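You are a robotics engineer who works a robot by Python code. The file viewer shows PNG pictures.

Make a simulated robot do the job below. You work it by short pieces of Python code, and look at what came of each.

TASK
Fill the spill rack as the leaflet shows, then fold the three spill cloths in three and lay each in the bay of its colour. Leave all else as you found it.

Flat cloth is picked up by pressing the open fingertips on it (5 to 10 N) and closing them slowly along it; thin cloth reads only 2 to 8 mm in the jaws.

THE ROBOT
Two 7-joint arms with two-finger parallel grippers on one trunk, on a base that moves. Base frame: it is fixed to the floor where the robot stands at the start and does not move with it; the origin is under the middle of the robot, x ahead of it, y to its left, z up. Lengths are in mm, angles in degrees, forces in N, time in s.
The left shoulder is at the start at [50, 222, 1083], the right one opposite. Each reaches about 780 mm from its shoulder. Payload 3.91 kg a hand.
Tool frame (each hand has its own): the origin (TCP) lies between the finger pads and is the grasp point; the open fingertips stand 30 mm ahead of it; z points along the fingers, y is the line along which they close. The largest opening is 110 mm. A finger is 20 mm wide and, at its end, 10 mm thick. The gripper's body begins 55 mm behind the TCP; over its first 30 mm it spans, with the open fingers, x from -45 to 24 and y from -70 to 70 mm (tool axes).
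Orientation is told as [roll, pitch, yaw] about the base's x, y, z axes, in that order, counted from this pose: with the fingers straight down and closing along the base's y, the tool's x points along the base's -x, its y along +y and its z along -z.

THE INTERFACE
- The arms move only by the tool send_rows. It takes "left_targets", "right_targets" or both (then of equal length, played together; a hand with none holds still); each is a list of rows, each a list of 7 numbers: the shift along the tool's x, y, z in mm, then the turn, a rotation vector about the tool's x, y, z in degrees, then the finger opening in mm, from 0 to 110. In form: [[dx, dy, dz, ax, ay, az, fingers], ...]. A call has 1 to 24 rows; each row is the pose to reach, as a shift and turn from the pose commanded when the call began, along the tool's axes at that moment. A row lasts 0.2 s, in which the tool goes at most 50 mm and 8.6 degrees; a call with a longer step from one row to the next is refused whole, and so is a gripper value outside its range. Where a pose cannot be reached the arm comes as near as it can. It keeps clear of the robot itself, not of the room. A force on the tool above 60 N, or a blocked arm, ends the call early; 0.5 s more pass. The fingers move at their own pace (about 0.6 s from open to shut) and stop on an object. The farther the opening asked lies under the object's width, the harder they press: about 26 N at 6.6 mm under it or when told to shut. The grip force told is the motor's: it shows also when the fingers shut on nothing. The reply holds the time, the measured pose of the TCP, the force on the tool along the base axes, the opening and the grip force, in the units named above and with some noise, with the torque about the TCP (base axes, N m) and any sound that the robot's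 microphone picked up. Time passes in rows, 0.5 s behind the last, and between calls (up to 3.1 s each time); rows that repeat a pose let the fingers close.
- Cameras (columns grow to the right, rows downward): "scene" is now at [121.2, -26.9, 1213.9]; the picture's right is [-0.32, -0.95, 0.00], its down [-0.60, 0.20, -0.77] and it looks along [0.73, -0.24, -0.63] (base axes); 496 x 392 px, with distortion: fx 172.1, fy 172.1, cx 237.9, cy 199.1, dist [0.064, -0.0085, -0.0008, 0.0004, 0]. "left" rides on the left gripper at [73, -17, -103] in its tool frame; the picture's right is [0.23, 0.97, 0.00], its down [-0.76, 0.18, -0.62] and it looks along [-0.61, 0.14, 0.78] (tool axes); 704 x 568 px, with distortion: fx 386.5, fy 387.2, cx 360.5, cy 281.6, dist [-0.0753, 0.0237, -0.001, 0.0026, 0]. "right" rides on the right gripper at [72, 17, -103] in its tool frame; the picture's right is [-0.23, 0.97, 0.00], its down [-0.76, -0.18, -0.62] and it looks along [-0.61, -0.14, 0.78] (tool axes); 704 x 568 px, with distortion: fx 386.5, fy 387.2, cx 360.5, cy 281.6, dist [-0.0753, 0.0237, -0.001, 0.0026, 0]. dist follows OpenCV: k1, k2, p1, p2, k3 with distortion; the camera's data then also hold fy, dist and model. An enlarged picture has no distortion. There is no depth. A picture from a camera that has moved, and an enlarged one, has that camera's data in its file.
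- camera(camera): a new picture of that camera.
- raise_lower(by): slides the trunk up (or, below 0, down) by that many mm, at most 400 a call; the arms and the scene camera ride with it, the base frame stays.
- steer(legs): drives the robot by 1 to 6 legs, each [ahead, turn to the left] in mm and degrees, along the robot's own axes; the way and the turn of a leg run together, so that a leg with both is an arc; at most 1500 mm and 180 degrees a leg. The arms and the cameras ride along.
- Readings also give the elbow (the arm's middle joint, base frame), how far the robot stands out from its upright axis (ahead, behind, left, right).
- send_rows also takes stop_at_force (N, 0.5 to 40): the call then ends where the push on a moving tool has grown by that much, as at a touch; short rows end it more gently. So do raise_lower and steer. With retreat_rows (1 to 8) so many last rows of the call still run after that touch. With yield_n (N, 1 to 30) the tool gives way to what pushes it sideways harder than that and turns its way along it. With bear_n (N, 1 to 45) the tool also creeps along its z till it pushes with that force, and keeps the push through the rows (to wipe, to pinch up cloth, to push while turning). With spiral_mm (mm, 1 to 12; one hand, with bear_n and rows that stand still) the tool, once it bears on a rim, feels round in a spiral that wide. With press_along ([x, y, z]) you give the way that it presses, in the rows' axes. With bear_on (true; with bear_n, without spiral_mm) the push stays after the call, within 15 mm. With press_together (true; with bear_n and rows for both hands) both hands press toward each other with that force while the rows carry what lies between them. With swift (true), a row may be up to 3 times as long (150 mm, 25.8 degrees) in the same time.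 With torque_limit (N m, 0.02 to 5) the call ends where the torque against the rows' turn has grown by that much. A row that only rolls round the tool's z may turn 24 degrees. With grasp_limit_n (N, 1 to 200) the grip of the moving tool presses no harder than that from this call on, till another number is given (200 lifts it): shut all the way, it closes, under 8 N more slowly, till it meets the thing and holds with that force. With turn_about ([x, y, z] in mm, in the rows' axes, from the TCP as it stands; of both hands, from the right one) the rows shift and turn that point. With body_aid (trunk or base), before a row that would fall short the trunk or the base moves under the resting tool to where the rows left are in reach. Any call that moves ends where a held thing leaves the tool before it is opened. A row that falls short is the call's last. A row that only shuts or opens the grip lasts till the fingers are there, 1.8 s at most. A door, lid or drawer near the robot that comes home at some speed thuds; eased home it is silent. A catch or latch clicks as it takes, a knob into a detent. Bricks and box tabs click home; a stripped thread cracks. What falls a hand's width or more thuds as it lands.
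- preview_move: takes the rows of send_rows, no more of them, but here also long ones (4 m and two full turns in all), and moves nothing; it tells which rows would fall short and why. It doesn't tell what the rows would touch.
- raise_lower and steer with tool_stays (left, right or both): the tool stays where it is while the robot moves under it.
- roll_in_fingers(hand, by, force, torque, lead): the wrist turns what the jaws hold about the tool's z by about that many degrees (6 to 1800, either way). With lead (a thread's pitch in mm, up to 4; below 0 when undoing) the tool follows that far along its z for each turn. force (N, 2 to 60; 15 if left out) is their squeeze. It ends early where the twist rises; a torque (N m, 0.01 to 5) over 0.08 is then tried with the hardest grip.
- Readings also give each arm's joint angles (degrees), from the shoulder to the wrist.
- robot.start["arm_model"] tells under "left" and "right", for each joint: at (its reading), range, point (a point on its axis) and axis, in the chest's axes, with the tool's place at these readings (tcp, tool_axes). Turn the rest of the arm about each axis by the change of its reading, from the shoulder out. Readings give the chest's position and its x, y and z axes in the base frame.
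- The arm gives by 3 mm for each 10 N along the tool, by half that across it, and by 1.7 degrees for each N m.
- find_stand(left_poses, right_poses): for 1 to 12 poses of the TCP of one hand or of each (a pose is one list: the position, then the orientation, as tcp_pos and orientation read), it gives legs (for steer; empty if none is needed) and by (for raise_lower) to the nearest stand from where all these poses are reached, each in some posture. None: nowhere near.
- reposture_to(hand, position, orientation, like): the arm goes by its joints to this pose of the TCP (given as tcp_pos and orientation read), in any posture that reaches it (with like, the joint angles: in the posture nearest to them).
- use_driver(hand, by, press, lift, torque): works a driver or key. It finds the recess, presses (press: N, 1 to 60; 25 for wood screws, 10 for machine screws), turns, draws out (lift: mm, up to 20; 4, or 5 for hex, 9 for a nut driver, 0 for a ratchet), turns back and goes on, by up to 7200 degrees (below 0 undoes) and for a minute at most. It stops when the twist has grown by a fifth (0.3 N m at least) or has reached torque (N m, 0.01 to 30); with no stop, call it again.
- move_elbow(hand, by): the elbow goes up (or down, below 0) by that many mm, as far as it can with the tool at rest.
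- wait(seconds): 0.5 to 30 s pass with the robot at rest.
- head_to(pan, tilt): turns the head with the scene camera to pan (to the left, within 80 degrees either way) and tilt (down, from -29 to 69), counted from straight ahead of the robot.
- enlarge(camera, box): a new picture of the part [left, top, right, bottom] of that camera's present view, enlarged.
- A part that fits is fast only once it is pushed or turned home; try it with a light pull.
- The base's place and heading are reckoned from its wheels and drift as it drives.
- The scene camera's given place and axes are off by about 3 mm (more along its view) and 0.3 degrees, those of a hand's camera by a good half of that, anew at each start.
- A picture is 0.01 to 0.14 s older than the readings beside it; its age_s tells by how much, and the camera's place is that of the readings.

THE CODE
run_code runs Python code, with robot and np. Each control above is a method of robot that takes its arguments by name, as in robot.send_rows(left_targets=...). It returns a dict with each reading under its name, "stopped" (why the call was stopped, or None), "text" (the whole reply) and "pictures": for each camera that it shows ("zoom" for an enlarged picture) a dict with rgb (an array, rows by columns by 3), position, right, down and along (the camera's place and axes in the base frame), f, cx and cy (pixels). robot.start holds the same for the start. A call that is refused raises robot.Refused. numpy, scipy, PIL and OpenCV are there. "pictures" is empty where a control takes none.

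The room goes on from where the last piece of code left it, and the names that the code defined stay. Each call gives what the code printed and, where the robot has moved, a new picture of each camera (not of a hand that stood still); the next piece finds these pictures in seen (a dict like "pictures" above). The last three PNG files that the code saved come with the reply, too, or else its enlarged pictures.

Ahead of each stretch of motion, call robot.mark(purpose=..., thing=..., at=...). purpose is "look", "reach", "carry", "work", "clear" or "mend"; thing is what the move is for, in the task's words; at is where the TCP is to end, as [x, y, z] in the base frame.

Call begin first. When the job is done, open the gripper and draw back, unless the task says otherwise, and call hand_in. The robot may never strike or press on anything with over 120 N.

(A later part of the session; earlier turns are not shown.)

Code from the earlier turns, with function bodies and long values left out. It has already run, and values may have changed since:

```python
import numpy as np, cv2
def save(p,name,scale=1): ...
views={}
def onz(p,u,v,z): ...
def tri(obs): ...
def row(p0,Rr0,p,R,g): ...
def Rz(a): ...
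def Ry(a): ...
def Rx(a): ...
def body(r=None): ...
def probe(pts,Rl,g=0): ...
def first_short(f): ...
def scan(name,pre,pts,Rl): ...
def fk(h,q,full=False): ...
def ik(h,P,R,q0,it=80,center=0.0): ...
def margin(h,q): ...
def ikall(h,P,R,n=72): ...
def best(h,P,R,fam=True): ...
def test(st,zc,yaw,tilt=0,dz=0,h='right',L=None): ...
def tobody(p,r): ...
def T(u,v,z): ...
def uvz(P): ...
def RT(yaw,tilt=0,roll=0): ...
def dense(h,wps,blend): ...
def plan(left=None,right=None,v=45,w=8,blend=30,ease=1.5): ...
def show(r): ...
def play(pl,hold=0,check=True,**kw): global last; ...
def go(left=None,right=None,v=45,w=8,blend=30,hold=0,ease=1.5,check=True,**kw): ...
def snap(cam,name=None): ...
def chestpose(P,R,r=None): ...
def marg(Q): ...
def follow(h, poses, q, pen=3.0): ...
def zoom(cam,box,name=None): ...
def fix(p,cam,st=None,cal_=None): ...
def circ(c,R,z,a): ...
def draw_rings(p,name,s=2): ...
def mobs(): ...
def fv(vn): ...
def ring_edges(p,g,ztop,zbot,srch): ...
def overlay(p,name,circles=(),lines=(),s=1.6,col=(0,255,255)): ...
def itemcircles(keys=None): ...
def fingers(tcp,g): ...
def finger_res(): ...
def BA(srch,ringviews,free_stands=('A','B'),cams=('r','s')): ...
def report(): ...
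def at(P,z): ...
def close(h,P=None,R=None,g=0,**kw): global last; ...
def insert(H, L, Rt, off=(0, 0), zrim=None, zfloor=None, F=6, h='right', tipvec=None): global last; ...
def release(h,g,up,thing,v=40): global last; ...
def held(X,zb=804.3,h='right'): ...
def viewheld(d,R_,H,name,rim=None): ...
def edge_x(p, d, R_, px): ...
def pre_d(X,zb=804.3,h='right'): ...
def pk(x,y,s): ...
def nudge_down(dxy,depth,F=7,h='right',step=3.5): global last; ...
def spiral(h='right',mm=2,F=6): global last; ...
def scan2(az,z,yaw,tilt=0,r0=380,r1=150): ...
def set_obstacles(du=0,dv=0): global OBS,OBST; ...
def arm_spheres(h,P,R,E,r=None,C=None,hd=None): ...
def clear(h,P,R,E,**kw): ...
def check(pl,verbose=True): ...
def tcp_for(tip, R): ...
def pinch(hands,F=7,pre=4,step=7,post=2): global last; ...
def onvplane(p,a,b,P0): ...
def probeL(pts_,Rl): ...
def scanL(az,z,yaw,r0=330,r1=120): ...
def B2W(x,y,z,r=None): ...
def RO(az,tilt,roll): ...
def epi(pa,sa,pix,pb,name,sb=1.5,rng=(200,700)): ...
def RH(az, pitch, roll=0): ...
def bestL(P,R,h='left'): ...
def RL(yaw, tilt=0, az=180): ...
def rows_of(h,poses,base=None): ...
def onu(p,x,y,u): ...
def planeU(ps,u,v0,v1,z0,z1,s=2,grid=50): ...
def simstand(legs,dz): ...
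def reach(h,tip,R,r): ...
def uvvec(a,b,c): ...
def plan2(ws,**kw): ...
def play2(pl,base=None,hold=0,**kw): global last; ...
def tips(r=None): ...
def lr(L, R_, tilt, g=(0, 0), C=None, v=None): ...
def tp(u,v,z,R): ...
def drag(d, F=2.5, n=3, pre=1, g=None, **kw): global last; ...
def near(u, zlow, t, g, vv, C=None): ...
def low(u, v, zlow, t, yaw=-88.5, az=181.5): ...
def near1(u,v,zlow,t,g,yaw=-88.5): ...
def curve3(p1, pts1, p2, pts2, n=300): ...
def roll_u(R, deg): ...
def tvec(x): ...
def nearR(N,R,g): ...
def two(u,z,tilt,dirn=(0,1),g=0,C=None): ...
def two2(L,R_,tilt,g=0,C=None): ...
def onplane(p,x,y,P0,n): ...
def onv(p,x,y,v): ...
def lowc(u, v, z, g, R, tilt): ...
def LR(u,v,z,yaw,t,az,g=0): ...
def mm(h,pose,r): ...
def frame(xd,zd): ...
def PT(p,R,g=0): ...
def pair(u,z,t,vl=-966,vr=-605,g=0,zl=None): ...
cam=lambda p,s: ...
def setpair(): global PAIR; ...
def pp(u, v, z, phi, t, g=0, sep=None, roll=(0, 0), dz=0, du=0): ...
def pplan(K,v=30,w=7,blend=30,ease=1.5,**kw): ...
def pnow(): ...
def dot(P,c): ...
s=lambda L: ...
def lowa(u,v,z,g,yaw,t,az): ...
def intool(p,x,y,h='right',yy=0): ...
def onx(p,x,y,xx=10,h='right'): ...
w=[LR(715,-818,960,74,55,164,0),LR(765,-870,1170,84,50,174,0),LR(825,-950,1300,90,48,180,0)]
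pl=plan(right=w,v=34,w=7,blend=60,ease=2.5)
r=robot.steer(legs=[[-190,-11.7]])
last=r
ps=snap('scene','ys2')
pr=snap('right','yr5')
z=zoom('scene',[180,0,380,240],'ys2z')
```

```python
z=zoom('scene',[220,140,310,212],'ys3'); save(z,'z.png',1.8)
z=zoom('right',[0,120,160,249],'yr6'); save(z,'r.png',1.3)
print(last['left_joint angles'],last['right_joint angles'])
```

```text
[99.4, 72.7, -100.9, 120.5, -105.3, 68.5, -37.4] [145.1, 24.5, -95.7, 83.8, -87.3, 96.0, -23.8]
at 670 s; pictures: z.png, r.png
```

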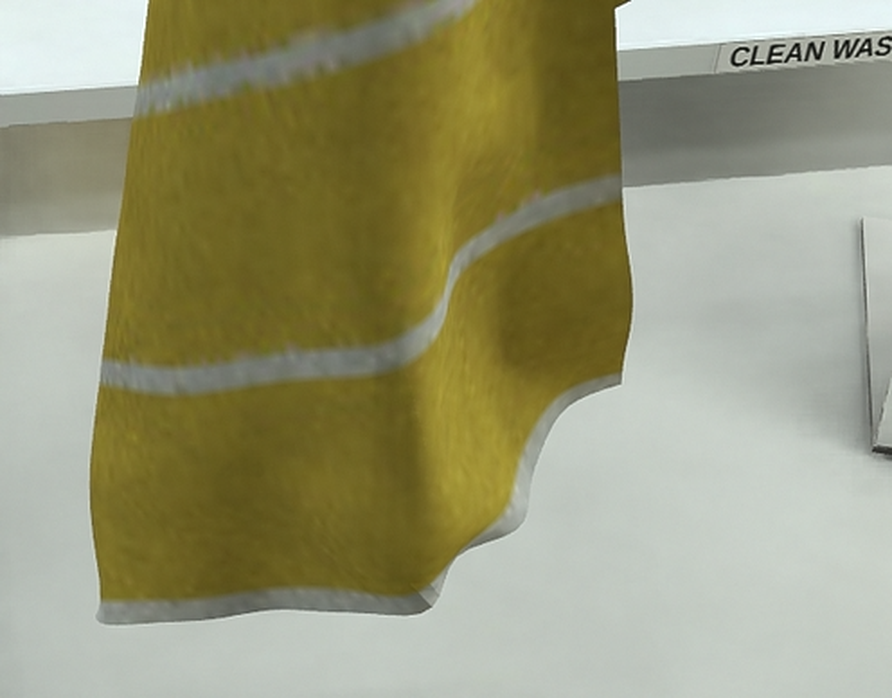

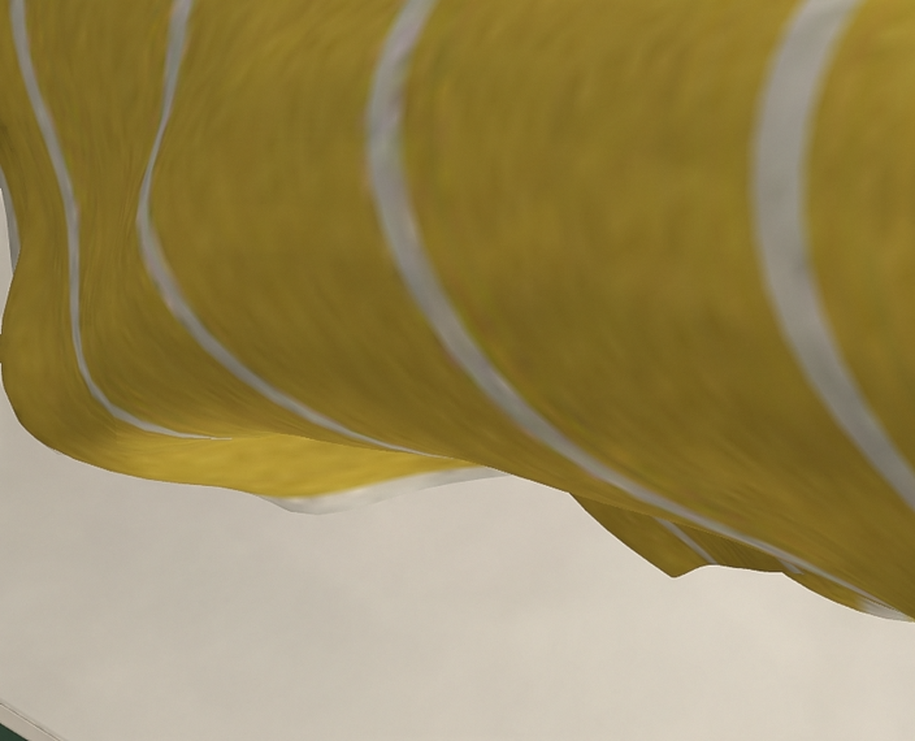

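```python
S3=fix(views['ys3'],'s'); R6=fix(views['yr6'],'r')
X,e=tri([(S3,*pk(621,384,1.8)),(R6,*pk(675,577,1.3))]); print('corner',uvz(X),e)
X,e=tri([(S3,*pk(621,186,1.8)),(R6,*pk(712,564,1.3))]); print('stripe5',uvz(X),e)
X,e=tri([(S3,*pk(621,186,1.8)),(R6,*pk(798,572,1.3))]); print('stripe5?',uvz(X),e)
sS=lambda L:[pk(x,y,1.8) for x,y in L]
for x in curve3(S3,sS([(621,384),(590,388),(560,408),(540,450),(528,490),(522,527),(480,548),(432,605)]),R6,s([(675,577),(620,540),(570,492),(500,476),(400,496),(320,514),(250,492),(100,470)])): print(x)
for x in curve3(S3,sS([(621,186),(560,205),(500,230),(460,265),(440,320),(400,352),(300,362),(170,380)]),R6,s([(712,564),(660,520),(500,470),(225,438),(150,428),(95,395),(75,330),(72,210),(45,120),(18,10)])): print(x)
```

```text
corner [1073.4 -781.6  979.6] [2.1, 2.1]
stripe5 [1072.5 -794.6 1034.5] [0.9, 0.9]
stripe5? [1062.7 -786.8 1029.3] [2.5, 2.5]
([1074.7, -784.4, 980.3], 0.0, 14)
([1075.6, -792.8, 980.6], 0.0, 39)
([1075.0, -799.1, 974.6], 0.1, 63)
([1078.9, -804.1, 964.9], 0.0, 92)
([1088.7, -809.4, 960.5], 0.0, 131)
([1098.2, -813.2, 956.9], 0.0, 166)
([1110.3, -827.8, 962.3], 0.0, 234)
([1120.6, -840.3, 955.1], 1.0, 299)
([1072.5, -794.6, 1034.5], 0.9, 0)
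([1074.4, -808.0, 1032.0], 0.1, 27)
([1084.1, -825.0, 1032.6], 0.0, 70)
([1095.0, -836.7, 1031.3], 0.0, 109)
([1100.9, -841.5, 1021.5], 0.1, 132)
([1110.1, -852.5, 1020.5], 0.0, 171)
([1098.7, -871.3, 1011.7], 0.1, 227)
([1078.5, -896.4, 994.9], 1.3, 299)
at 670 s; pictures: none, as the robot has not moved
```

```python
z=zoom('scene',[200,0,340,200],'ys4'); save(z,'z.png',2); S4=fix(z,'s'); print(z['rgb'].shape)
C=uvz(S4['position']); print(C)
for nm,px in [('st5',(621,186)),('c',(621,384))]:
    print(nm,[uvz(onplane(S3,*pk(*px,1.8),T(u,0,0),uvvec(1,0,0))).tolist() for u in (1070,1050,1030,1010,990)])
S2=fix(views['ys2z'],'s')
for nm,px in [('st2',(499,108)),('st3',(507,277)),('st4',(507,408)),('st5',(512,505)),('c4',(512,575)),('c2?',(510,442))]:
    print(nm,[uvz(onplane(S2,*pk(*px,2),T(u,0,0),uvvec(1,0,0))).tolist() for u in (1070,1050,1030,1010,990)])
print([uvz(onz(R6,*pk(675,577,1.3),zz)).tolist() for zz in (1060,1020,980,940)])
```

```text
(388, 496, 3)
[1396.3 -938.8 1225.4]
st5 [[1070.0, -792.6, 1033.2], [1050.0, -783.6, 1021.4], [1030.0, -774.7, 1009.6], [1010.0, -765.7, 997.8], [990.0, -756.7, 986.0]]
c [[1070.0, -782.2, 976.7], [1050.0, -772.6, 961.5], [1030.0, -763.0, 946.3], [1010.0, -753.3, 931.0], [990.0, -743.7, 915.8]]
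st2 [[1070.0, -834.1, 1224.0], [1050.0, -827.7, 1224.0], [1030.0, -821.3, 1223.9], [1010.0, -814.9, 1223.8], [990.0, -808.5, 1223.7]]
st3 [[1070.0, -819.5, 1161.1], [1050.0, -812.1, 1157.2], [1030.0, -804.8, 1153.3], [1010.0, -797.5, 1149.3], [990.0, -790.2, 1145.4]]
st4 [[1070.0, -807.8, 1095.1], [1050.0, -799.7, 1087.1], [1030.0, -791.7, 1079.1], [1010.0, -783.6, 1071.1], [990.0, -775.6, 1063.1]]
st5 [[1070.0, -793.0, 1031.0], [1050.0, -784.1, 1019.1], [1030.0, -775.1, 1007.2], [1010.0, -766.2, 995.3], [990.0, -757.3, 983.4]]
c4 [[1070.0, -782.5, 973.6], [1050.0, -772.9, 958.1], [1030.0, -763.3, 942.7], [1010.0, -753.7, 927.3], [990.0, -744.2, 911.8]]
c2? [[1070.0, -802.2, 1074.4], [1050.0, -793.8, 1065.1], [1030.0, -785.5, 1055.8], [1010.0, -777.1, 1046.6], [990.0, -768.7, 1037.3]]
[[1079.5, -805.9, 1060.0], [1076.7, -792.8, 1020.0], [1073.9, -779.6, 980.0], [1071.1, -766.5, 940.0]]
at 670 s; pictures: z.png
```

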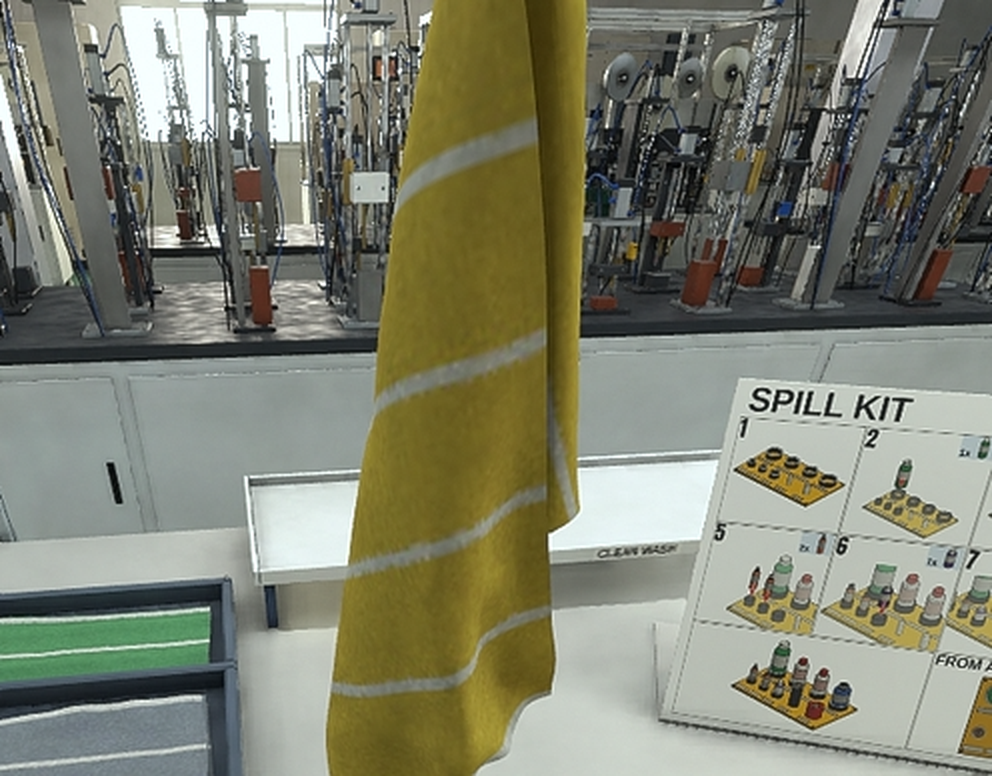

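```python
def fend(h,ws):
    pl=plan(**{h:ws},v=45,w=8,blend=40)
    o=follow(h,[chestpose(P,R) for P,R,g in pl[h]],last[h+'_joint angles'])
    return round(min(x[0] for x in o)),o[-1][1].round().astype(int).tolist(),len(pl[h])
off=np.array([42,45.])
for d in (-60,-80,-100):
  for (u_,v_) in ((1030,-828),(1060,-900),(1060,-760),(1100,-830)):
    for t_ in (25,40):
        z_=1270
        a=fend('right',[LR(u_,v_,z_,78+d,t_,168+d,0)])
        c=np.array([u_,v_])+Rz(d)[:2,:2]@off; az=270+d
        b=mm('left',LR(c[0],c[1],z_-320,az-180,80,az,34),last)
        print(d,u_,v_,t_,'R',a,'L',b)
```

```text
-60 1030 -828 25 R (-6, [140, -11, -136, 22, -52, 121, -3], 10) L (494, -6, 77)
-60 1030 -828 40 R (-1, [145, -13, -140, 35, -57, 116, 1], 9) L (494, -6, 77)
-60 1060 -900 25 R (-99, [141, -19, -130, 19, -52, 124, 2], 10) L (419, 3, 59)
-60 1060 -900 40 R (-9, [142, -25, -141, 20, -53, 124, 0], 9) L (419, 3, 59)
-60 1060 -760 25 R (2, [153, 6, -136, 52, -50, 113, 4], 10) L (546, -21, 93)
-60 1060 -760 40 R (3, [154, 3, -134, 61, -61, 111, 8], 9) L (546, -21, 93)
-60 1100 -830 25 R (2, [158, -2, -137, 56, -39, 113, 11], 10) L (469, -8, 68)
-60 1100 -830 40 R (3, [160, -8, -138, 61, -47, 112, 12], 9) L (469, -8, 68)
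-80 1030 -828 25 R (-99, [142, -10, -134, 28, -56, 119, 2], 12) L (408, 10, 64)
-80 1030 -828 40 R (-99, [143, -14, -139, 32, -61, 118, 1], 12) L (408, 10, 64)
-80 1060 -900 25 R (-99, [141, -19, -136, 19, -51, 124, 4], 12) L (334, 17, 52)
-80 1060 -900 40 R (-99, [141, -25, -146, 19, -53, 124, -1], 12) L (334, 17, 52)
-80 1060 -760 25 R (-5, [148, -3, -149, 38, -41, 120, 13], 12) L (457, -1, 80)
-80 1060 -760 40 R (-5, [148, -8, -151, 42, -50, 120, 12], 12) L (457, -1, 80)
-80 1100 -830 25 R (-6, [154, -9, -147, 44, -32, 121, 23], 12) L (381, 8, 58)
-80 1100 -830 40 R (-8, [153, -17, -154, 43, -37, 123, 17], 12) L (381, 8, 58)
-100 1030 -828 25 R (-99, [143, -12, -139, 27, -54, 118, 5], 14) L (341, 23, 55)
-100 1030 -828 40 R (-99, [141, -17, -146, 25, -58, 120, -1], 14) L (341, 23, 55)
-100 1060 -900 25 R (-99, [142, -19, -139, 20, -52, 123, 6], 14) L (271, 11, 17)
-100 1060 -900 40 R (-99, [147, -18, -138, 34, -57, 117, 2], 14) L (271, 11, 17)
-100 1060 -760 25 R (-99, [136, -9, -157, 14, -40, 134, 18], 14) L (382, 16, 70)
-100 1060 -760 40 R (-99, [139, -14, -159, 23, -49, 129, 10], 14) L (382, 16, 70)
-100 1100 -830 25 R (-17, [146, -14, -157, 28, -25, 132, 35], 14) L (306, 19, 44)
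-100 1100 -830 40 R (-99, [137, -22, -168, 15, -35, 140, 18], 14) L (306, 19, 44)
at 670 s; pictures: none, as the robot has not moved
```

```python
for az in (150,165,180):
  for (u_,v_,z_) in ((980,-860,1300),(1000,-830,1300),(980,-900,1300)):
    for t_ in (80,90):
        a=fend('right',[LR(u_,v_,z_,az,t_,az,0)])
        print(az,u_,v_,t_,'R',a)
for az in (150,180,200,220):
  for (u_,v_) in ((1020,-860),(1020,-900),(1050,-900)):
    print(az,u_,v_,fend('left',[LR(1110,-1080,960,-60,55,170,34),LR(u_,v_,935,az-180,80,az,34)]),mm('left',LR(u_,v_,935,az-180,80,az,34),last))
```

```text
150 980 -860 80 R (18, [148, 6, -116, 87, -111, 92, -84], 13)
150 980 -860 90 R (17, [151, 4, -123, 93, -117, 91, -75], 13)
150 1000 -830 80 R (14, [148, 14, -111, 95, -114, 97, -84], 13)
150 1000 -830 90 R (17, [152, 11, -120, 101, -119, 94, -75], 13)
150 980 -900 80 R (17, [148, -1, -116, 80, -108, 92, -84], 13)
150 980 -900 90 R (15, [149, -2, -120, 86, -116, 93, -77], 13)
165 980 -860 80 R (18, [148, 18, -111, 99, -117, 82, -87], 13)
165 980 -860 90 R (18, [150, 17, -117, 105, -127, 82, -77], 14)
165 1000 -830 80 R (18, [149, 25, -110, 106, -117, 84, -88], 13)
165 1000 -830 90 R (17, [153, 23, -118, 112, -127, 82, -77], 14)
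165 980 -900 80 R (19, [147, 11, -110, 93, -115, 84, -86], 13)
165 980 -900 90 R (18, [149, 10, -116, 99, -125, 83, -77], 14)
180 980 -860 80 R (19, [147, 30, -109, 106, -120, 68, -94], 14)
180 980 -860 90 R (19, [149, 29, -117, 112, -134, 67, -81], 14)
180 1000 -830 80 R (19, [150, 36, -110, 112, -119, 68, -96], 14)
180 1000 -830 90 R (17, [153, 36, -118, 118, -134, 67, -82], 14)
180 980 -900 80 R (19, [146, 23, -108, 102, -119, 70, -92], 14)
180 980 -900 90 R (19, [147, 22, -113, 108, -133, 71, -80], 14)
150 1020 -860 (-99, [115, -7, -141, 113, -180, 71, 147], 13) (358, 0, 57)
150 1020 -900 (-99, [127, -19, -156, 118, -180, 73, 171], 13) (337, -2, 83)
150 1050 -900 (-99, [123, -12, -150, 123, -180, 78, 161], 13) (314, 1, 73)
180 1020 -860 (-99, [97, -11, -120, 99, -160, 99, 125], 14) (412, 19, 69)
180 1020 -900 (-99, [100, -6, -124, 106, -160, 99, 129], 14) (383, 24, 63)
180 1050 -900 (-99, [100, -7, -123, 111, -159, 105, 130], 14) (365, 24, 62)
200 1020 -860 (-99, [89, -21, -114, 79, -154, 112, 121], 16) (478, 6, 81)
200 1020 -900 (-99, [95, -16, -119, 89, -147, 111, 128], 16) (446, 11, 70)
200 1050 -900 (-99, [100, -20, -122, 94, -138, 113, 136], 16) (430, 10, 66)
220 1020 -860 (-99, [83, -35, -115, 48, -148, 117, 117], 18) (551, -9, 101)
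220 1020 -900 (-99, [90, -27, -118, 64, -139, 118, 126], 18) (518, -2, 82)
220 1050 -900 (-99, [94, -29, -121, 70, -130, 121, 133], 18) (502, -3, 76)
at 670 s; pictures: none, as the robot has not moved
```

```python
w=[LR(990,-875,1305,158,88,158,0)]
robot.mark(purpose='work',thing='yellow cloth',at=w[-1][0].round().tolist())
pl=plan(right=w,v=30,w=7,ease=2.5); check(pl)
r=play2(pl); print(tips())
```

```text
right rows 16 clear (371, 'bays', 'cam') row 16 margin 16 end q [148.0, 10.0, -114.0, 98.0, -121.0, 91.0, -79.0] elbow [1307.2 -694.3 1348.7]
t674.2 | L [1078.3, -1245.3, 926.5] ori [-24.4, 3.7, -89.2] F [-0.2, 0.6, -0.5] g 25.9/0N | R [1018.2, -886.5, 1307.6] ori [5.8, -87.7, 152.5] F [-0.4, 0.5, -1.2] g 2.6/8N  ["right joints allow a turn about the tool's z of: [280.0, -90.0]", 'stops so far: 1']
{'left': [1065.9, -1243.7, 899.2], 'right': [990.4, -875.4, 1306.4]}
at 675 s; pictures: scene, right
```

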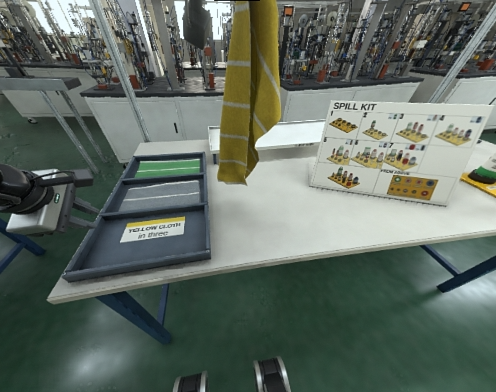

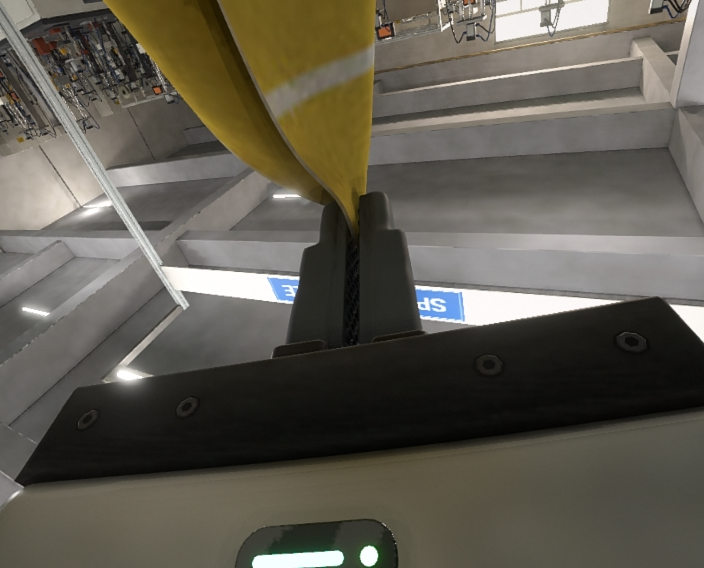

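```python
ps=snap('scene','ys5'); save(ps,'s.png',2)
z=zoom('scene',[150,0,350,240],'ys5z'); save(z,'z.png',2)
```

```text
at 678 s; pictures: s.png, z.png
```

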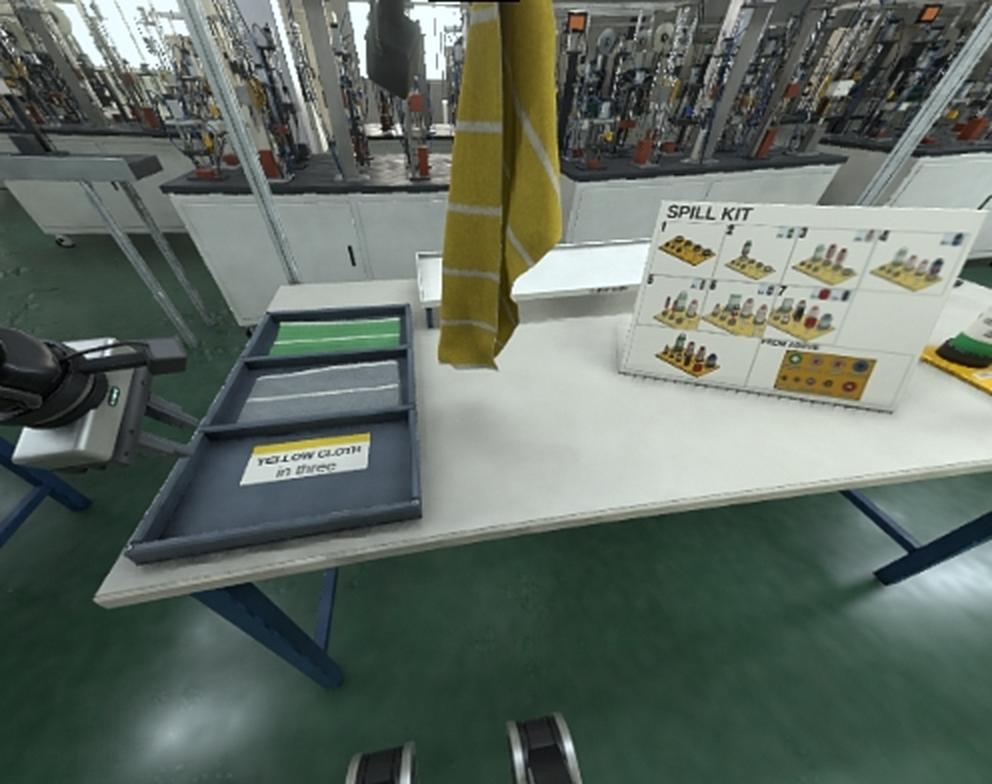

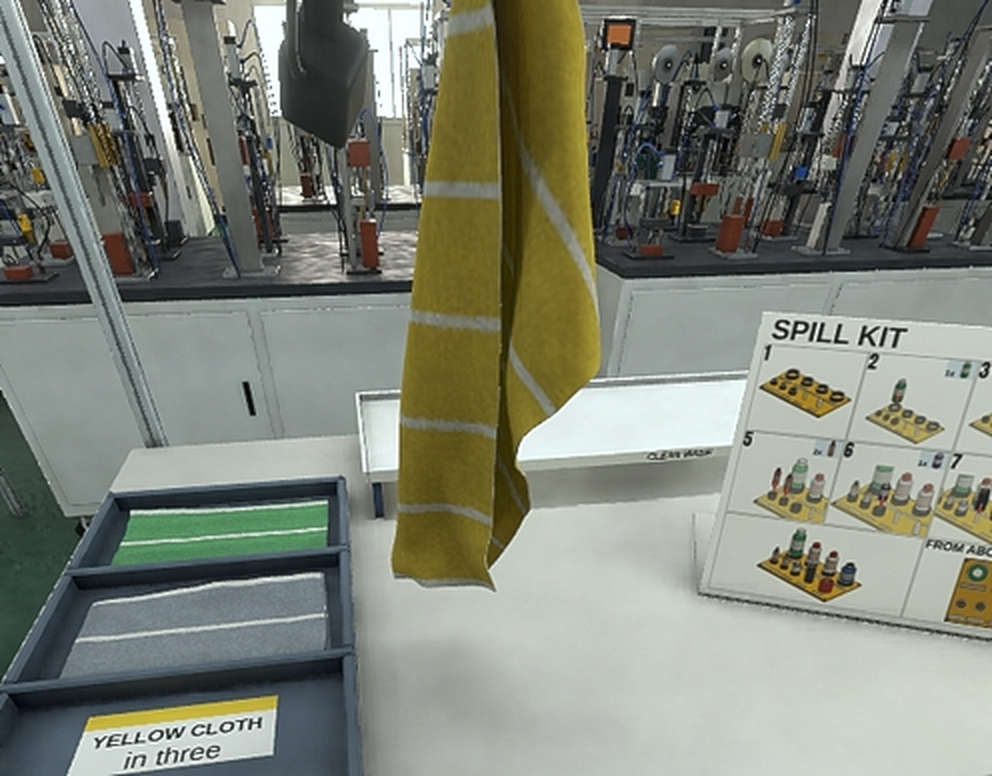

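```python
z=zoom('scene',[205,135,280,195],'ys6'); save(z,'z.png',1.8)
S5=fix(views['ys5z'],'s')
pts=[(493,17),(499,190),(499,325),(495,431),(490,519),(496,591)]
for u in (1070,1050,1030,1010):
    Q=np.array([uvz(onplane(S5,*pk(*px,2),T(u,0,0),uvvec(1,0,0))) for px in pts]); print(u,Q[:,1:].tolist(),np.linalg.norm(np.diff(Q,axis=0),axis=1).round(1))
prf=fix(snap('right'),'r')
X,e=tri([(prf,271,105),(S5,*pk(493,17,2))]); print(uvz(X),e)
```

```text
1070 [[-879.8, 1250.1], [-874.6, 1196.3], [-871.7, 1140.6], [-871.1, 1084.6], [-871.6, 1026.3], [-864.7, 966.9]] [54.1 55.8 56.  58.3 59.8]
1050 [[-876.1, 1251.7], [-870.6, 1194.5], [-867.5, 1135.5], [-866.9, 1076.0], [-867.5, 1014.1], [-860.2, 951.0]] [57.5 59.1 59.5 61.9 63.5]
1030 [[-872.5, 1253.2], [-866.7, 1192.8], [-863.4, 1130.3], [-862.8, 1067.4], [-863.4, 1001.9], [-855.7, 935.2]] [60.7 62.6 62.9 65.5 67.1]
1010 [[-868.9, 1254.7], [-862.8, 1191.0], [-859.3, 1125.1], [-858.6, 1058.7], [-859.2, 989.7], [-851.1, 919.4]] [64.  66.  66.4 69.  70.8]
[1015.5 -870.  1255.1] [0.8, 0.8]
at 678 s; pictures: z.png
```

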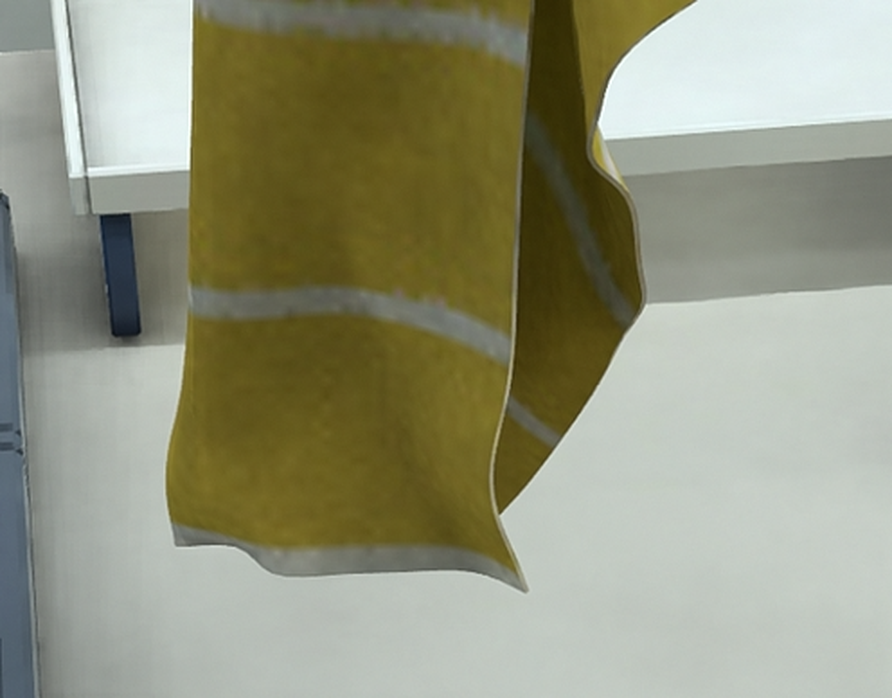

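```python
print([l for l in last['text'].split('\n') if 'trunk' in l])
pose=LR(1020,-890,950,5,80,185,40)
Q,E=ikall('left',*chestpose(pose[0],pose[1]))
m=marg(Q)
C=np.array(last['chest position']); Rb=Rz(last['robot x, y, heading'][2])
for q,e,x in zip(Q,E,m):
    if x>0: print(q.round().astype(int).tolist(),round(x),uvz(C+Rb@e).round())
```

```text
['trunk travel left (down, up): [-343.0, 140.0]']
[11, -22, -47, 102, -64, -66, -136] 1 [ 1406. -1049.   838.]
[14, -19, -49, 102, -62, -69, -134] 4 [ 1392. -1061.   836.]
[17, -17, -51, 102, -60, -73, -132] 6 [ 1377. -1072.   837.]
[20, -15, -54, 102, -57, -76, -130] 8 [ 1362. -1083.   839.]
[24, -12, -56, 102, -55, -79, -128] 11 [ 1347. -1094.   842.]
[27, -10, -59, 102, -52, -83, -126] 13 [ 1332. -1104.   847.]
[30, -9, -61, 102, -49, -86, -123] 14 [ 1317. -1113.   853.]
[34, -7, -64, 102, -46, -89, -120] 16 [ 1302. -1122.   861.]
[37, -5, -67, 102, -43, -91, -118] 18 [ 1288. -1130.   870.]
[41, -4, -70, 102, -40, -94, -115] 19 [ 1274. -1136.   881.]
[44, -3, -73, 102, -36, -96, -111] 19 [ 1260. -1142.   893.]
[48, -2, -76, 102, -33, -99, -108] 16 [ 1248. -1147.   905.]
[52, -1, -79, 102, -29, -101, -105] 14 [ 1236. -1152.   919.]
[55, 0, -82, 102, -26, -102, -101] 13 [ 1225. -1154.   934.]
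[59, 0, -86, 102, -22, -104, -97] 11 [ 1215. -1156.   950.]
[63, 0, -89, 102, -18, -105, -94] 10 [ 1206. -1157.   966.]
[67, 0, -92, 102, -13, -106, -90] 9 [ 1198. -1157.   983.]
[71, 0, -95, 102, -9, -107, -86] 8 [ 1191. -1156.  1001.]
[75, 0, -99, 102, -5, -108, -82] 7 [ 1186. -1154.  1018.]
[78, -1, -102, 102, 0, -108, -77] 7 [ 1181. -1150.  1036.]
[82, -2, -105, 102, 4, -108, -73] 7 [ 1178. -1146.  1054.]
[86, -3, -108, 102, 8, -107, -69] 8 [ 1177. -1141.  1072.]
[89, -4, -111, 102, 12, -107, -65] 8 [ 1176. -1135.  1090.]
[93, -6, -114, 102, 17, -106, -61] 9 [ 1177. -1128.  1107.]
[96, -7, -117, 102, 21, -104, -57] 11 [ 1179. -1120.  1124.]
[100, -9, -119, 102, 25, -103, -54] 12 [ 1183. -1111.  1140.]
[103, -11, -122, 102, 28, -101, -50] 12 [ 1188. -1101.  1156.]
[106, -13, -125, 102, 32, -99, -47] 10 [ 1194. -1091.  1170.]
[110, -15, -127, 102, 36, -97, -43] 8 [ 1201. -1081.  1184.]
[113, -18, -129, 102, 39, -94, -40] 5 [ 1209. -1069.  1196.]
[116, -20, -132, 102, 42, -92, -37] 3 [ 1219. -1058.  1208.]
[119, -23, -134, 102, 45, -89, -34] 0 [ 1229. -1046.  1218.]
[11, -22, -47, 102, 116, 66, 44] 1 [ 1406. -1049.   838.]
[14, -19, -49, 102, 118, 69, 46] 4 [ 1392. -1061.   836.]
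[17, -17, -51, 102, 120, 73, 48] 6 [ 1377. -1072.   837.]
[20, -15, -54, 102, 123, 76, 50] 8 [ 1362. -1083.   839.]
[24, -12, -56, 102, 125, 79, 52] 11 [ 1347. -1094.   842.]
[27, -10, -59, 102, 128, 83, 54] 13 [ 1332. -1104.   847.]
[30, -9, -61, 102, 131, 86, 57] 14 [ 1317. -1113.   853.]
[34, -7, -64, 102, 134, 89, 60] 16 [ 1302. -1122.   861.]
[37, -5, -67, 102, 137, 91, 62] 18 [ 1288. -1130.   870.]
[41, -4, -70, 102, 140, 94, 65] 19 [ 1274. -1136.   881.]
[44, -3, -73, 102, 144, 96, 69] 19 [ 1260. -1142.   893.]
[48, -2, -76, 102, 147, 99, 72] 16 [ 1248. -1147.   905.]
[52, -1, -79, 102, 151, 101, 75] 13 [ 1236. -1152.   919.]
[55, 0, -82, 102, 154, 102, 79] 10 [ 1225. -1154.   934.]
[59, 0, -86, 102, 158, 104, 83] 6 [ 1215. -1156.   950.]
[63, 0, -89, 102, 162, 105, 86] 2 [ 1206. -1157.   966.]
[93, -6, -114, 102, -163, 106, 119] 1 [ 1177. -1128.  1107.]
[96, -7, -117, 102, -159, 104, 123] 5 [ 1179. -1120.  1124.]
[100, -9, -119, 102, -155, 103, 126] 9 [ 1183. -1111.  1140.]
[103, -11, -122, 102, -152, 101, 130] 12 [ 1188. -1101.  1156.]
[106, -13, -125, 102, -148, 99, 133] 10 [ 1194. -1091.  1170.]
[110, -15, -127, 102, -144, 97, 137] 8 [ 1201. -1081.  1184.]
[113, -18, -129, 102, -141, 94, 140] 5 [ 1209. -1069.  1196.]
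[116, -20, -132, 102, -138, 92, 143] 3 [ 1219. -1058.  1208.]
[119, -23, -134, 102, -135, 89, 146] 0 [ 1229. -1046.  1218.]
at 678 s; pictures: none, as the robot has not moved
```

```python
def mb(pose):
    Q,E=ikall('left',*chestpose(pose[0],pose[1]),180)
    if len(Q)==0: return None
    m=marg(Q); m[(Q[:,5]<0)|(Q[:,4]>0)]=-99; i=m.argmax(); return round(m[i]),Q[i].round().astype(int).tolist()
for z_ in (940,1000,1050):
  for (u_,v_) in ((1020,-890),(1020,-950),(960,-900),(960,-960),(1000,-1020)):
    print(z_,u_,v_,[ (az,mb(LR(u_,v_,z_,az-180,80,az,40))[0]) for az in (160,175,190,205)], mb(LR(u_,v_,z_,5,80,185,40)))
for az in (135,145,158):
  for (u_,v_,z_) in ((960,-920,1360),(930,-920,1360),(960,-960,1360),(960,-920,1400)):
        print(az,u_,v_,z_,'R',fend('right',[LR(u_,v_,z_,az,88,az,0)]))
```

```text
940 1020 -890 [(160, 0), (175, 11), (190, 10), (205, 2)] (11, [101, -11, -123, 101, -153, 101, 130])
940 1020 -950 [(160, -8), (175, 7), (190, 14), (205, 7)] (15, [111, -8, -132, 112, -149, 98, 142])
940 960 -900 [(160, -5), (175, 9), (190, 12), (205, 7)] (12, [104, -10, -128, 92, -152, 89, 130])
940 960 -960 [(160, -13), (175, 4), (190, 14), (205, 13)] (11, [111, -5, -136, 103, -152, 87, 139])
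940 1000 -1020 [(160, -4), (175, -3), (190, 11), (205, 12)] (7, [114, 2, -140, 119, -156, 93, 146])
1000 1020 -890 [(160, 4), (175, 15), (190, 11), (205, 3)] (14, [110, -9, -117, 105, -147, 100, 127])
1000 1020 -950 [(160, -5), (175, 13), (190, 16), (205, 9)] (19, [119, -4, -126, 116, -144, 96, 137])
1000 960 -900 [(160, -2), (175, 14), (190, 15), (205, 8)] (16, [111, -7, -122, 96, -148, 89, 125])
1000 960 -960 [(160, -11), (175, 9), (190, 19), (205, 14)] (16, [118, -1, -130, 107, -148, 85, 133])
1000 1000 -1020 [(160, -11), (175, 3), (190, 16), (205, 16)] (12, [123, 7, -135, 123, -151, 89, 140])
1050 1020 -890 [(160, 9), (175, 20), (190, 13), (205, 4)] (16, [116, -6, -112, 106, -142, 99, 122])
1050 1020 -950 [(160, -1), (175, 18), (190, 19), (205, 11)] (23, [126, 0, -122, 117, -139, 92, 132])
1050 960 -900 [(160, 2), (175, 19), (190, 18), (205, 9)] (19, [115, -4, -117, 97, -145, 88, 119])
1050 960 -960 [(160, -6), (175, 13), (190, 23), (205, 15)] (20, [124, 3, -125, 108, -144, 83, 127])
1050 1000 -1020 [(160, -7), (175, 8), (190, 21), (205, 18)] (17, [128, 12, -129, 124, -147, 87, 132])
135 960 -920 1360 R (2, [139, -21, -119, 41, -117, 100, -100], 5)
135 930 -920 1360 R (-4, [131, -27, -119, 23, -122, 94, -108], 5)
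135 960 -960 1360 R (-99, [137, -24, -115, 38, -120, 100, -101], 5)
135 960 -920 1400 R (-4, [137, -27, -118, 21, -120, 96, -112], 5)
145 960 -920 1360 R (12, [145, -11, -117, 59, -115, 94, -94], 3)
145 930 -920 1360 R (9, [141, -14, -119, 49, -116, 90, -97], 4)
145 960 -960 1360 R (3, [141, -20, -114, 46, -117, 95, -98], 4)
145 960 -920 1400 R (9, [146, -14, -117, 48, -113, 91, -102], 4)
158 960 -920 1360 R (20, [148, -1, -114, 75, -116, 84, -90], 3)
158 930 -920 1360 R (20, [145, -3, -116, 68, -118, 81, -93], 4)
158 960 -960 1360 R (15, [145, -8, -111, 66, -117, 86, -93], 4)
158 960 -920 1400 R (19, [149, -2, -112, 66, -115, 83, -98], 4)
at 678 s; pictures: none, as the robot has not moved
```

```python
pre=LR(1075,-897,1012,8,80,188,44)
best=[]
for v1 in (-1120,-1050):
  for z1_ in (950,1000):
    for yaw1,t1,az1 in ((-45,40,195),(-30,50,200),(-45,55,205),(-20,45,195)):
        ws=[LR(1080,v1,z1_,yaw1,t1,az1,36),pre]
        best.append((fend('left',ws),v1,z1_,yaw1,t1,az1))
best.sort(key=lambda x:-x[0][0])
for b in best[:6]: print(b)
print(fend('left',[pre]))
```

```text
((4, [112, -12, -113, 112, -140, 111, 131], 17), -1120, 950, -45, 55, 205)
((4, [112, -12, -113, 112, -140, 111, 131], 16), -1120, 950, -20, 45, 195)
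((4, [112, -12, -113, 112, -140, 111, 131], 16), -1120, 1000, -45, 40, 195)
((4, [112, -12, -113, 112, -140, 111, 131], 16), -1120, 1000, -30, 50, 200)
((4, [112, -12, -113, 112, -140, 111, 131], 17), -1120, 1000, -45, 55, 205)
((4, [112, -12, -113, 112, -140, 111, 131], 16), -1120, 1000, -20, 45, 195)
(1, [112, -12, -113, 112, -140, 111, 131], 15)
at 678 s; pictures: none, as the robot has not moved
```

```python
res=[]
for azr in (148,153,158):
  for u_ in (900,930,960):
    for v_ in (-920,-950,-980):
      for z_ in (1340,1390):
        a=fend('right',[LR(u_,v_,z_,azr,88,azr,0)])[0]
        c=np.array([u_,v_,z_])+Rz(azr-158)@np.array([45,18,-367.])
        az=188+(azr-158); d=np.array([np.cos(np.radians(az)),np.sin(np.radians(az)),0])
        g=mb(LR(*(c+16*d+[0,0,12]),az-180,80,az,44)); p=mb(LR(*(c-45*d+[0,0,20]),az-180,80,az,44))
        res.append((min(a,g[0],p[0]),azr,u_,v_,z_,a,g[0],p[0],c.round().tolist()))
res.sort(key=lambda x:-x[0])
for x in res[:10]: print(x)
```

```text
(16, 153, 960, -920, 1390, 17, 19, 16, [1006.0, -906.0, 1023.0])
(15, 148, 960, -920, 1340, 15, 15, 16, [1007.0, -910.0, 973.0])
(15, 153, 930, -920, 1340, 17, 15, 16, [976.0, -906.0, 973.0])
(15, 158, 900, -920, 1340, 19, 15, 15, [945.0, -902.0, 973.0])
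(15, 158, 900, -920, 1390, 15, 18, 17, [945.0, -902.0, 1023.0])
(15, 158, 930, -920, 1390, 19, 18, 15, [975.0, -902.0, 1023.0])
(15, 158, 930, -950, 1340, 15, 17, 15, [975.0, -932.0, 973.0])
(15, 158, 960, -950, 1390, 16, 21, 15, [1005.0, -932.0, 1023.0])
(14, 153, 900, -920, 1340, 14, 15, 16, [946.0, -906.0, 973.0])
(14, 153, 930, -920, 1390, 14, 19, 19, [976.0, -906.0, 1023.0])
at 678 s; pictures: none, as the robot has not moved
```

```python
wl=[LR(1075,-1090,980,-35,48,198,38),LR(1050,-903,1022,3,80,183,44)]
wr=[LR(958,-907,1352,154.5,88,154.5,0),LR(945,-920,1370,153,88,153,0)]
pl=plan(left=wl,right=wr,v=40,w=8,blend=80,ease=2); check(pl)
for h in pl:
    print(h,robot.preview_move(**{h+'_targets':rows_of(h,pl[h])})['text'][:400])
```

```text
left rows 16 clear (110, 'bays', 'body') row 1 margin 3 end q [99.0, -0.0, -104.0, 114.0, -160.0, 111.0, 112.0] elbow [ 1176.8 -1154.   1140.7]
right rows 16 clear (375, 'bays', 'cam') row 1 margin 18 end q [144.0, -5.0, -112.0, 64.0, -119.0, 88.0, -96.0] elbow [1289.5 -776.3 1333.4]
left every row is in reach
right every row is in reach
at 678 s; pictures: scene
```

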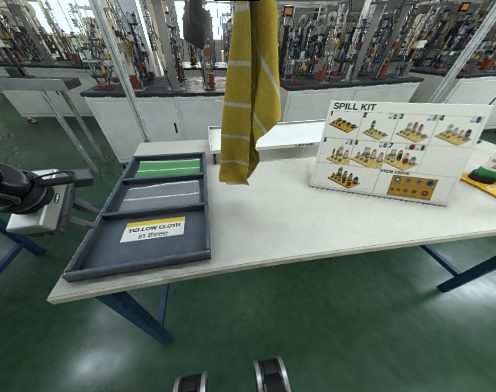

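```python
robot.mark(purpose='reach',thing='yellow cloth second corner',at=wl[-1][0].round().tolist())
r=play2(pl); print(tips(),last['left_joint angles'],last['right_joint angles'])
```

```text
t682.6 | L [1076.6, -899.4, 1026.7] ori [0.2, 79.9, 3.2] F [-0.5, 0.0, 0.1] g 43.6/0N | R [971.3, -932.5, 1369.5] ori [-10.0, -88.2, 162.8] F [0.6, 0.4, 0.3] g 2.6/9N  ["left joints allow a turn about the tool's z of: [100.0, -60.0]", "right joints allow a turn about the tool's z of: [280.0, -80.0]", 'stops so far: 1']
{'left': [1047.1, -901.0, 1021.4], 'right': [944.7, -918.8, 1368.6]} [114.4, -5.8, -114.7, 113.8, -144.3, 102.8, 127.8] [145.6, -6.2, -115.6, 63.7, -116.0, 86.2, -94.6]
at 683 s; pictures: scene, right, left
```

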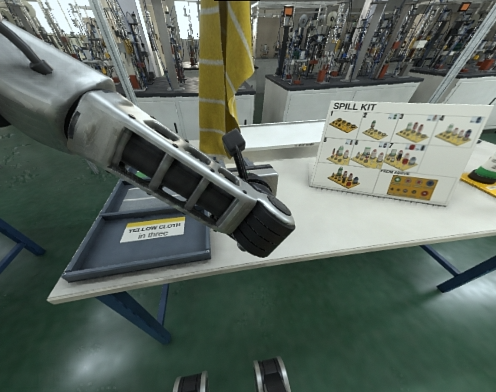

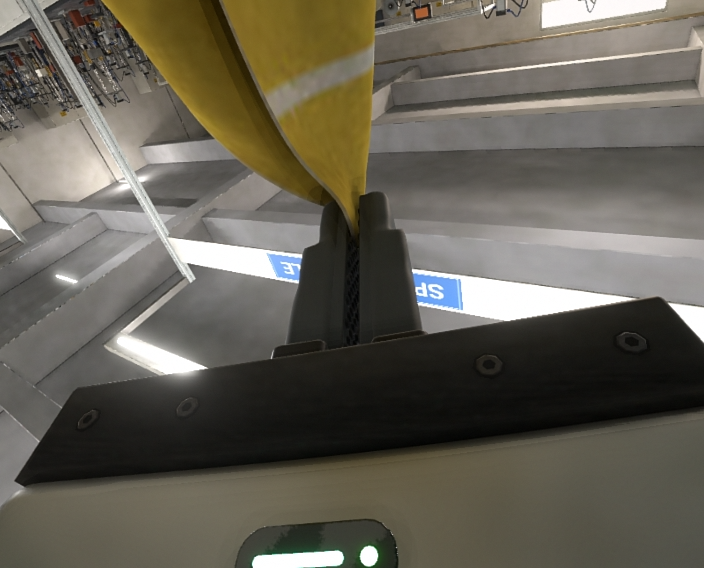

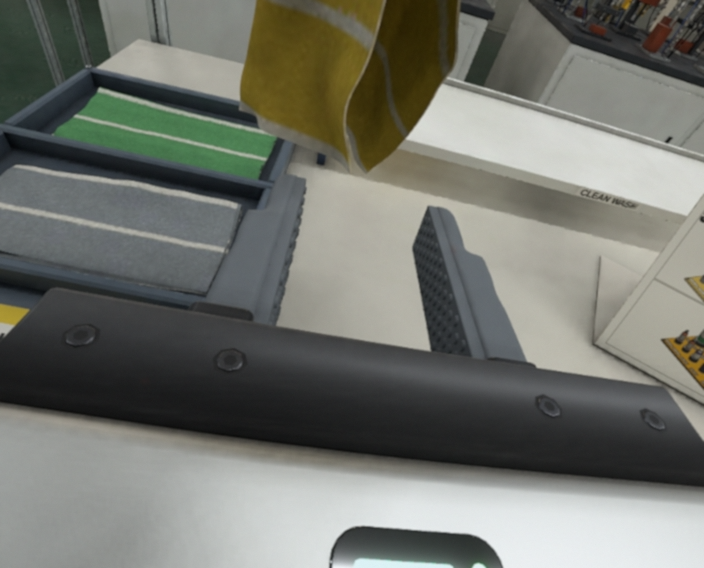

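```python
pl_=snap('left','yl2'); save(pl_,'l.png',1.3)
ps=snap('scene','ys7'); save(ps,'s.png',2)
```

```text
at 685 s; pictures: l.png, s.png
```

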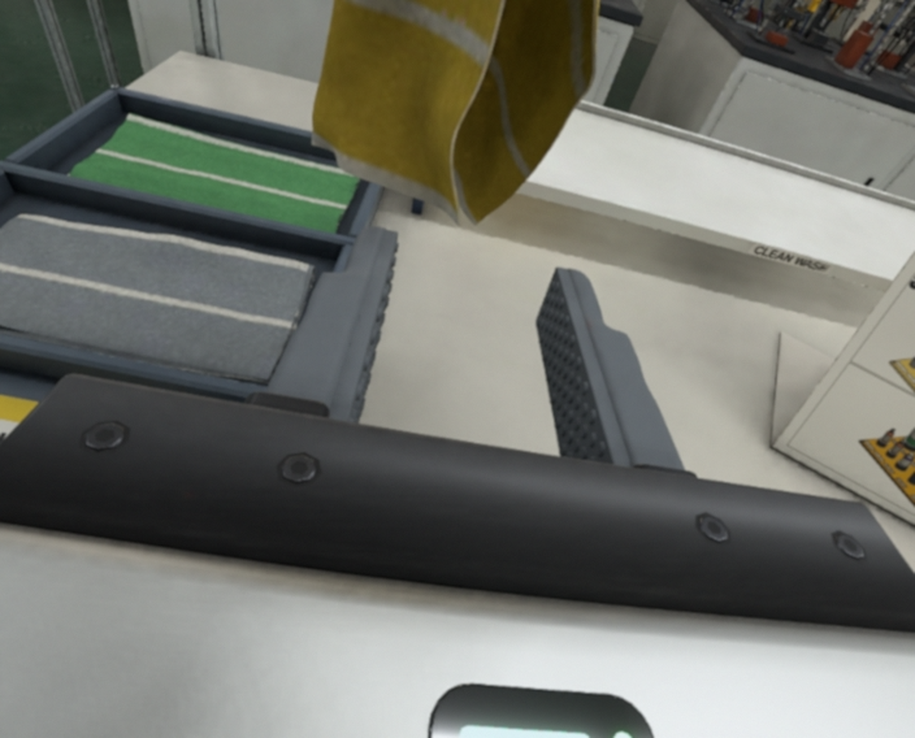

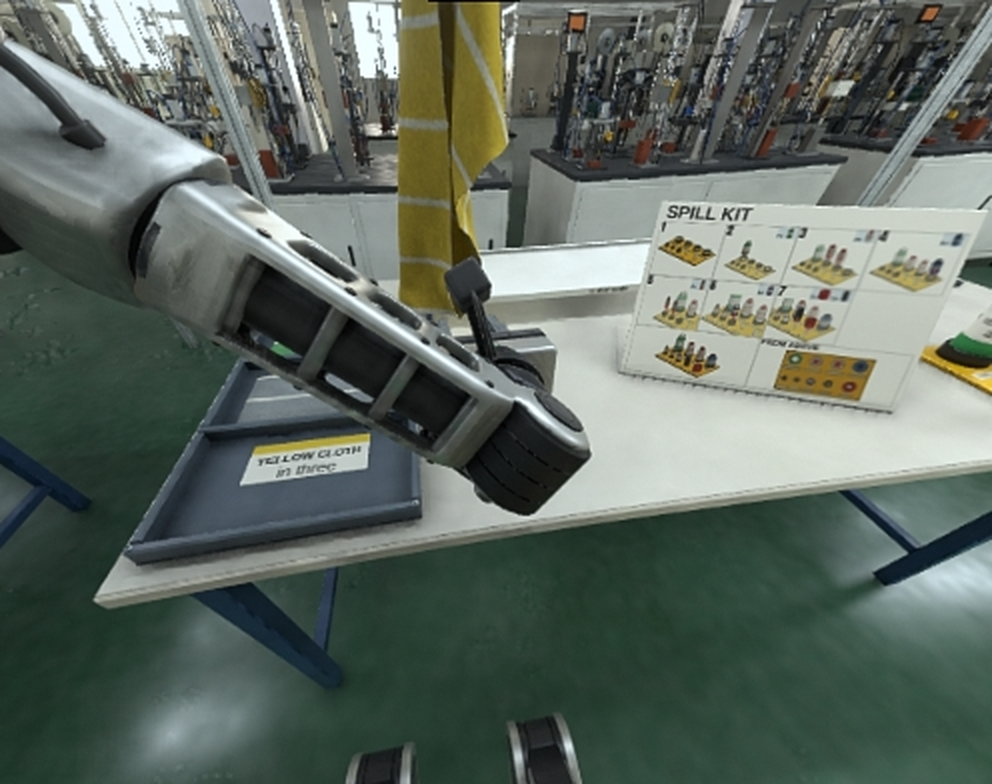

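```python
z=zoom('left',[230,0,470,194],'yl3'); save(z,'l.png',1.3)
z=zoom('scene',[190,115,250,163],'ys8'); save(z,'z.png',1.8)
```

```text
at 685 s; pictures: l.png, z.png
```

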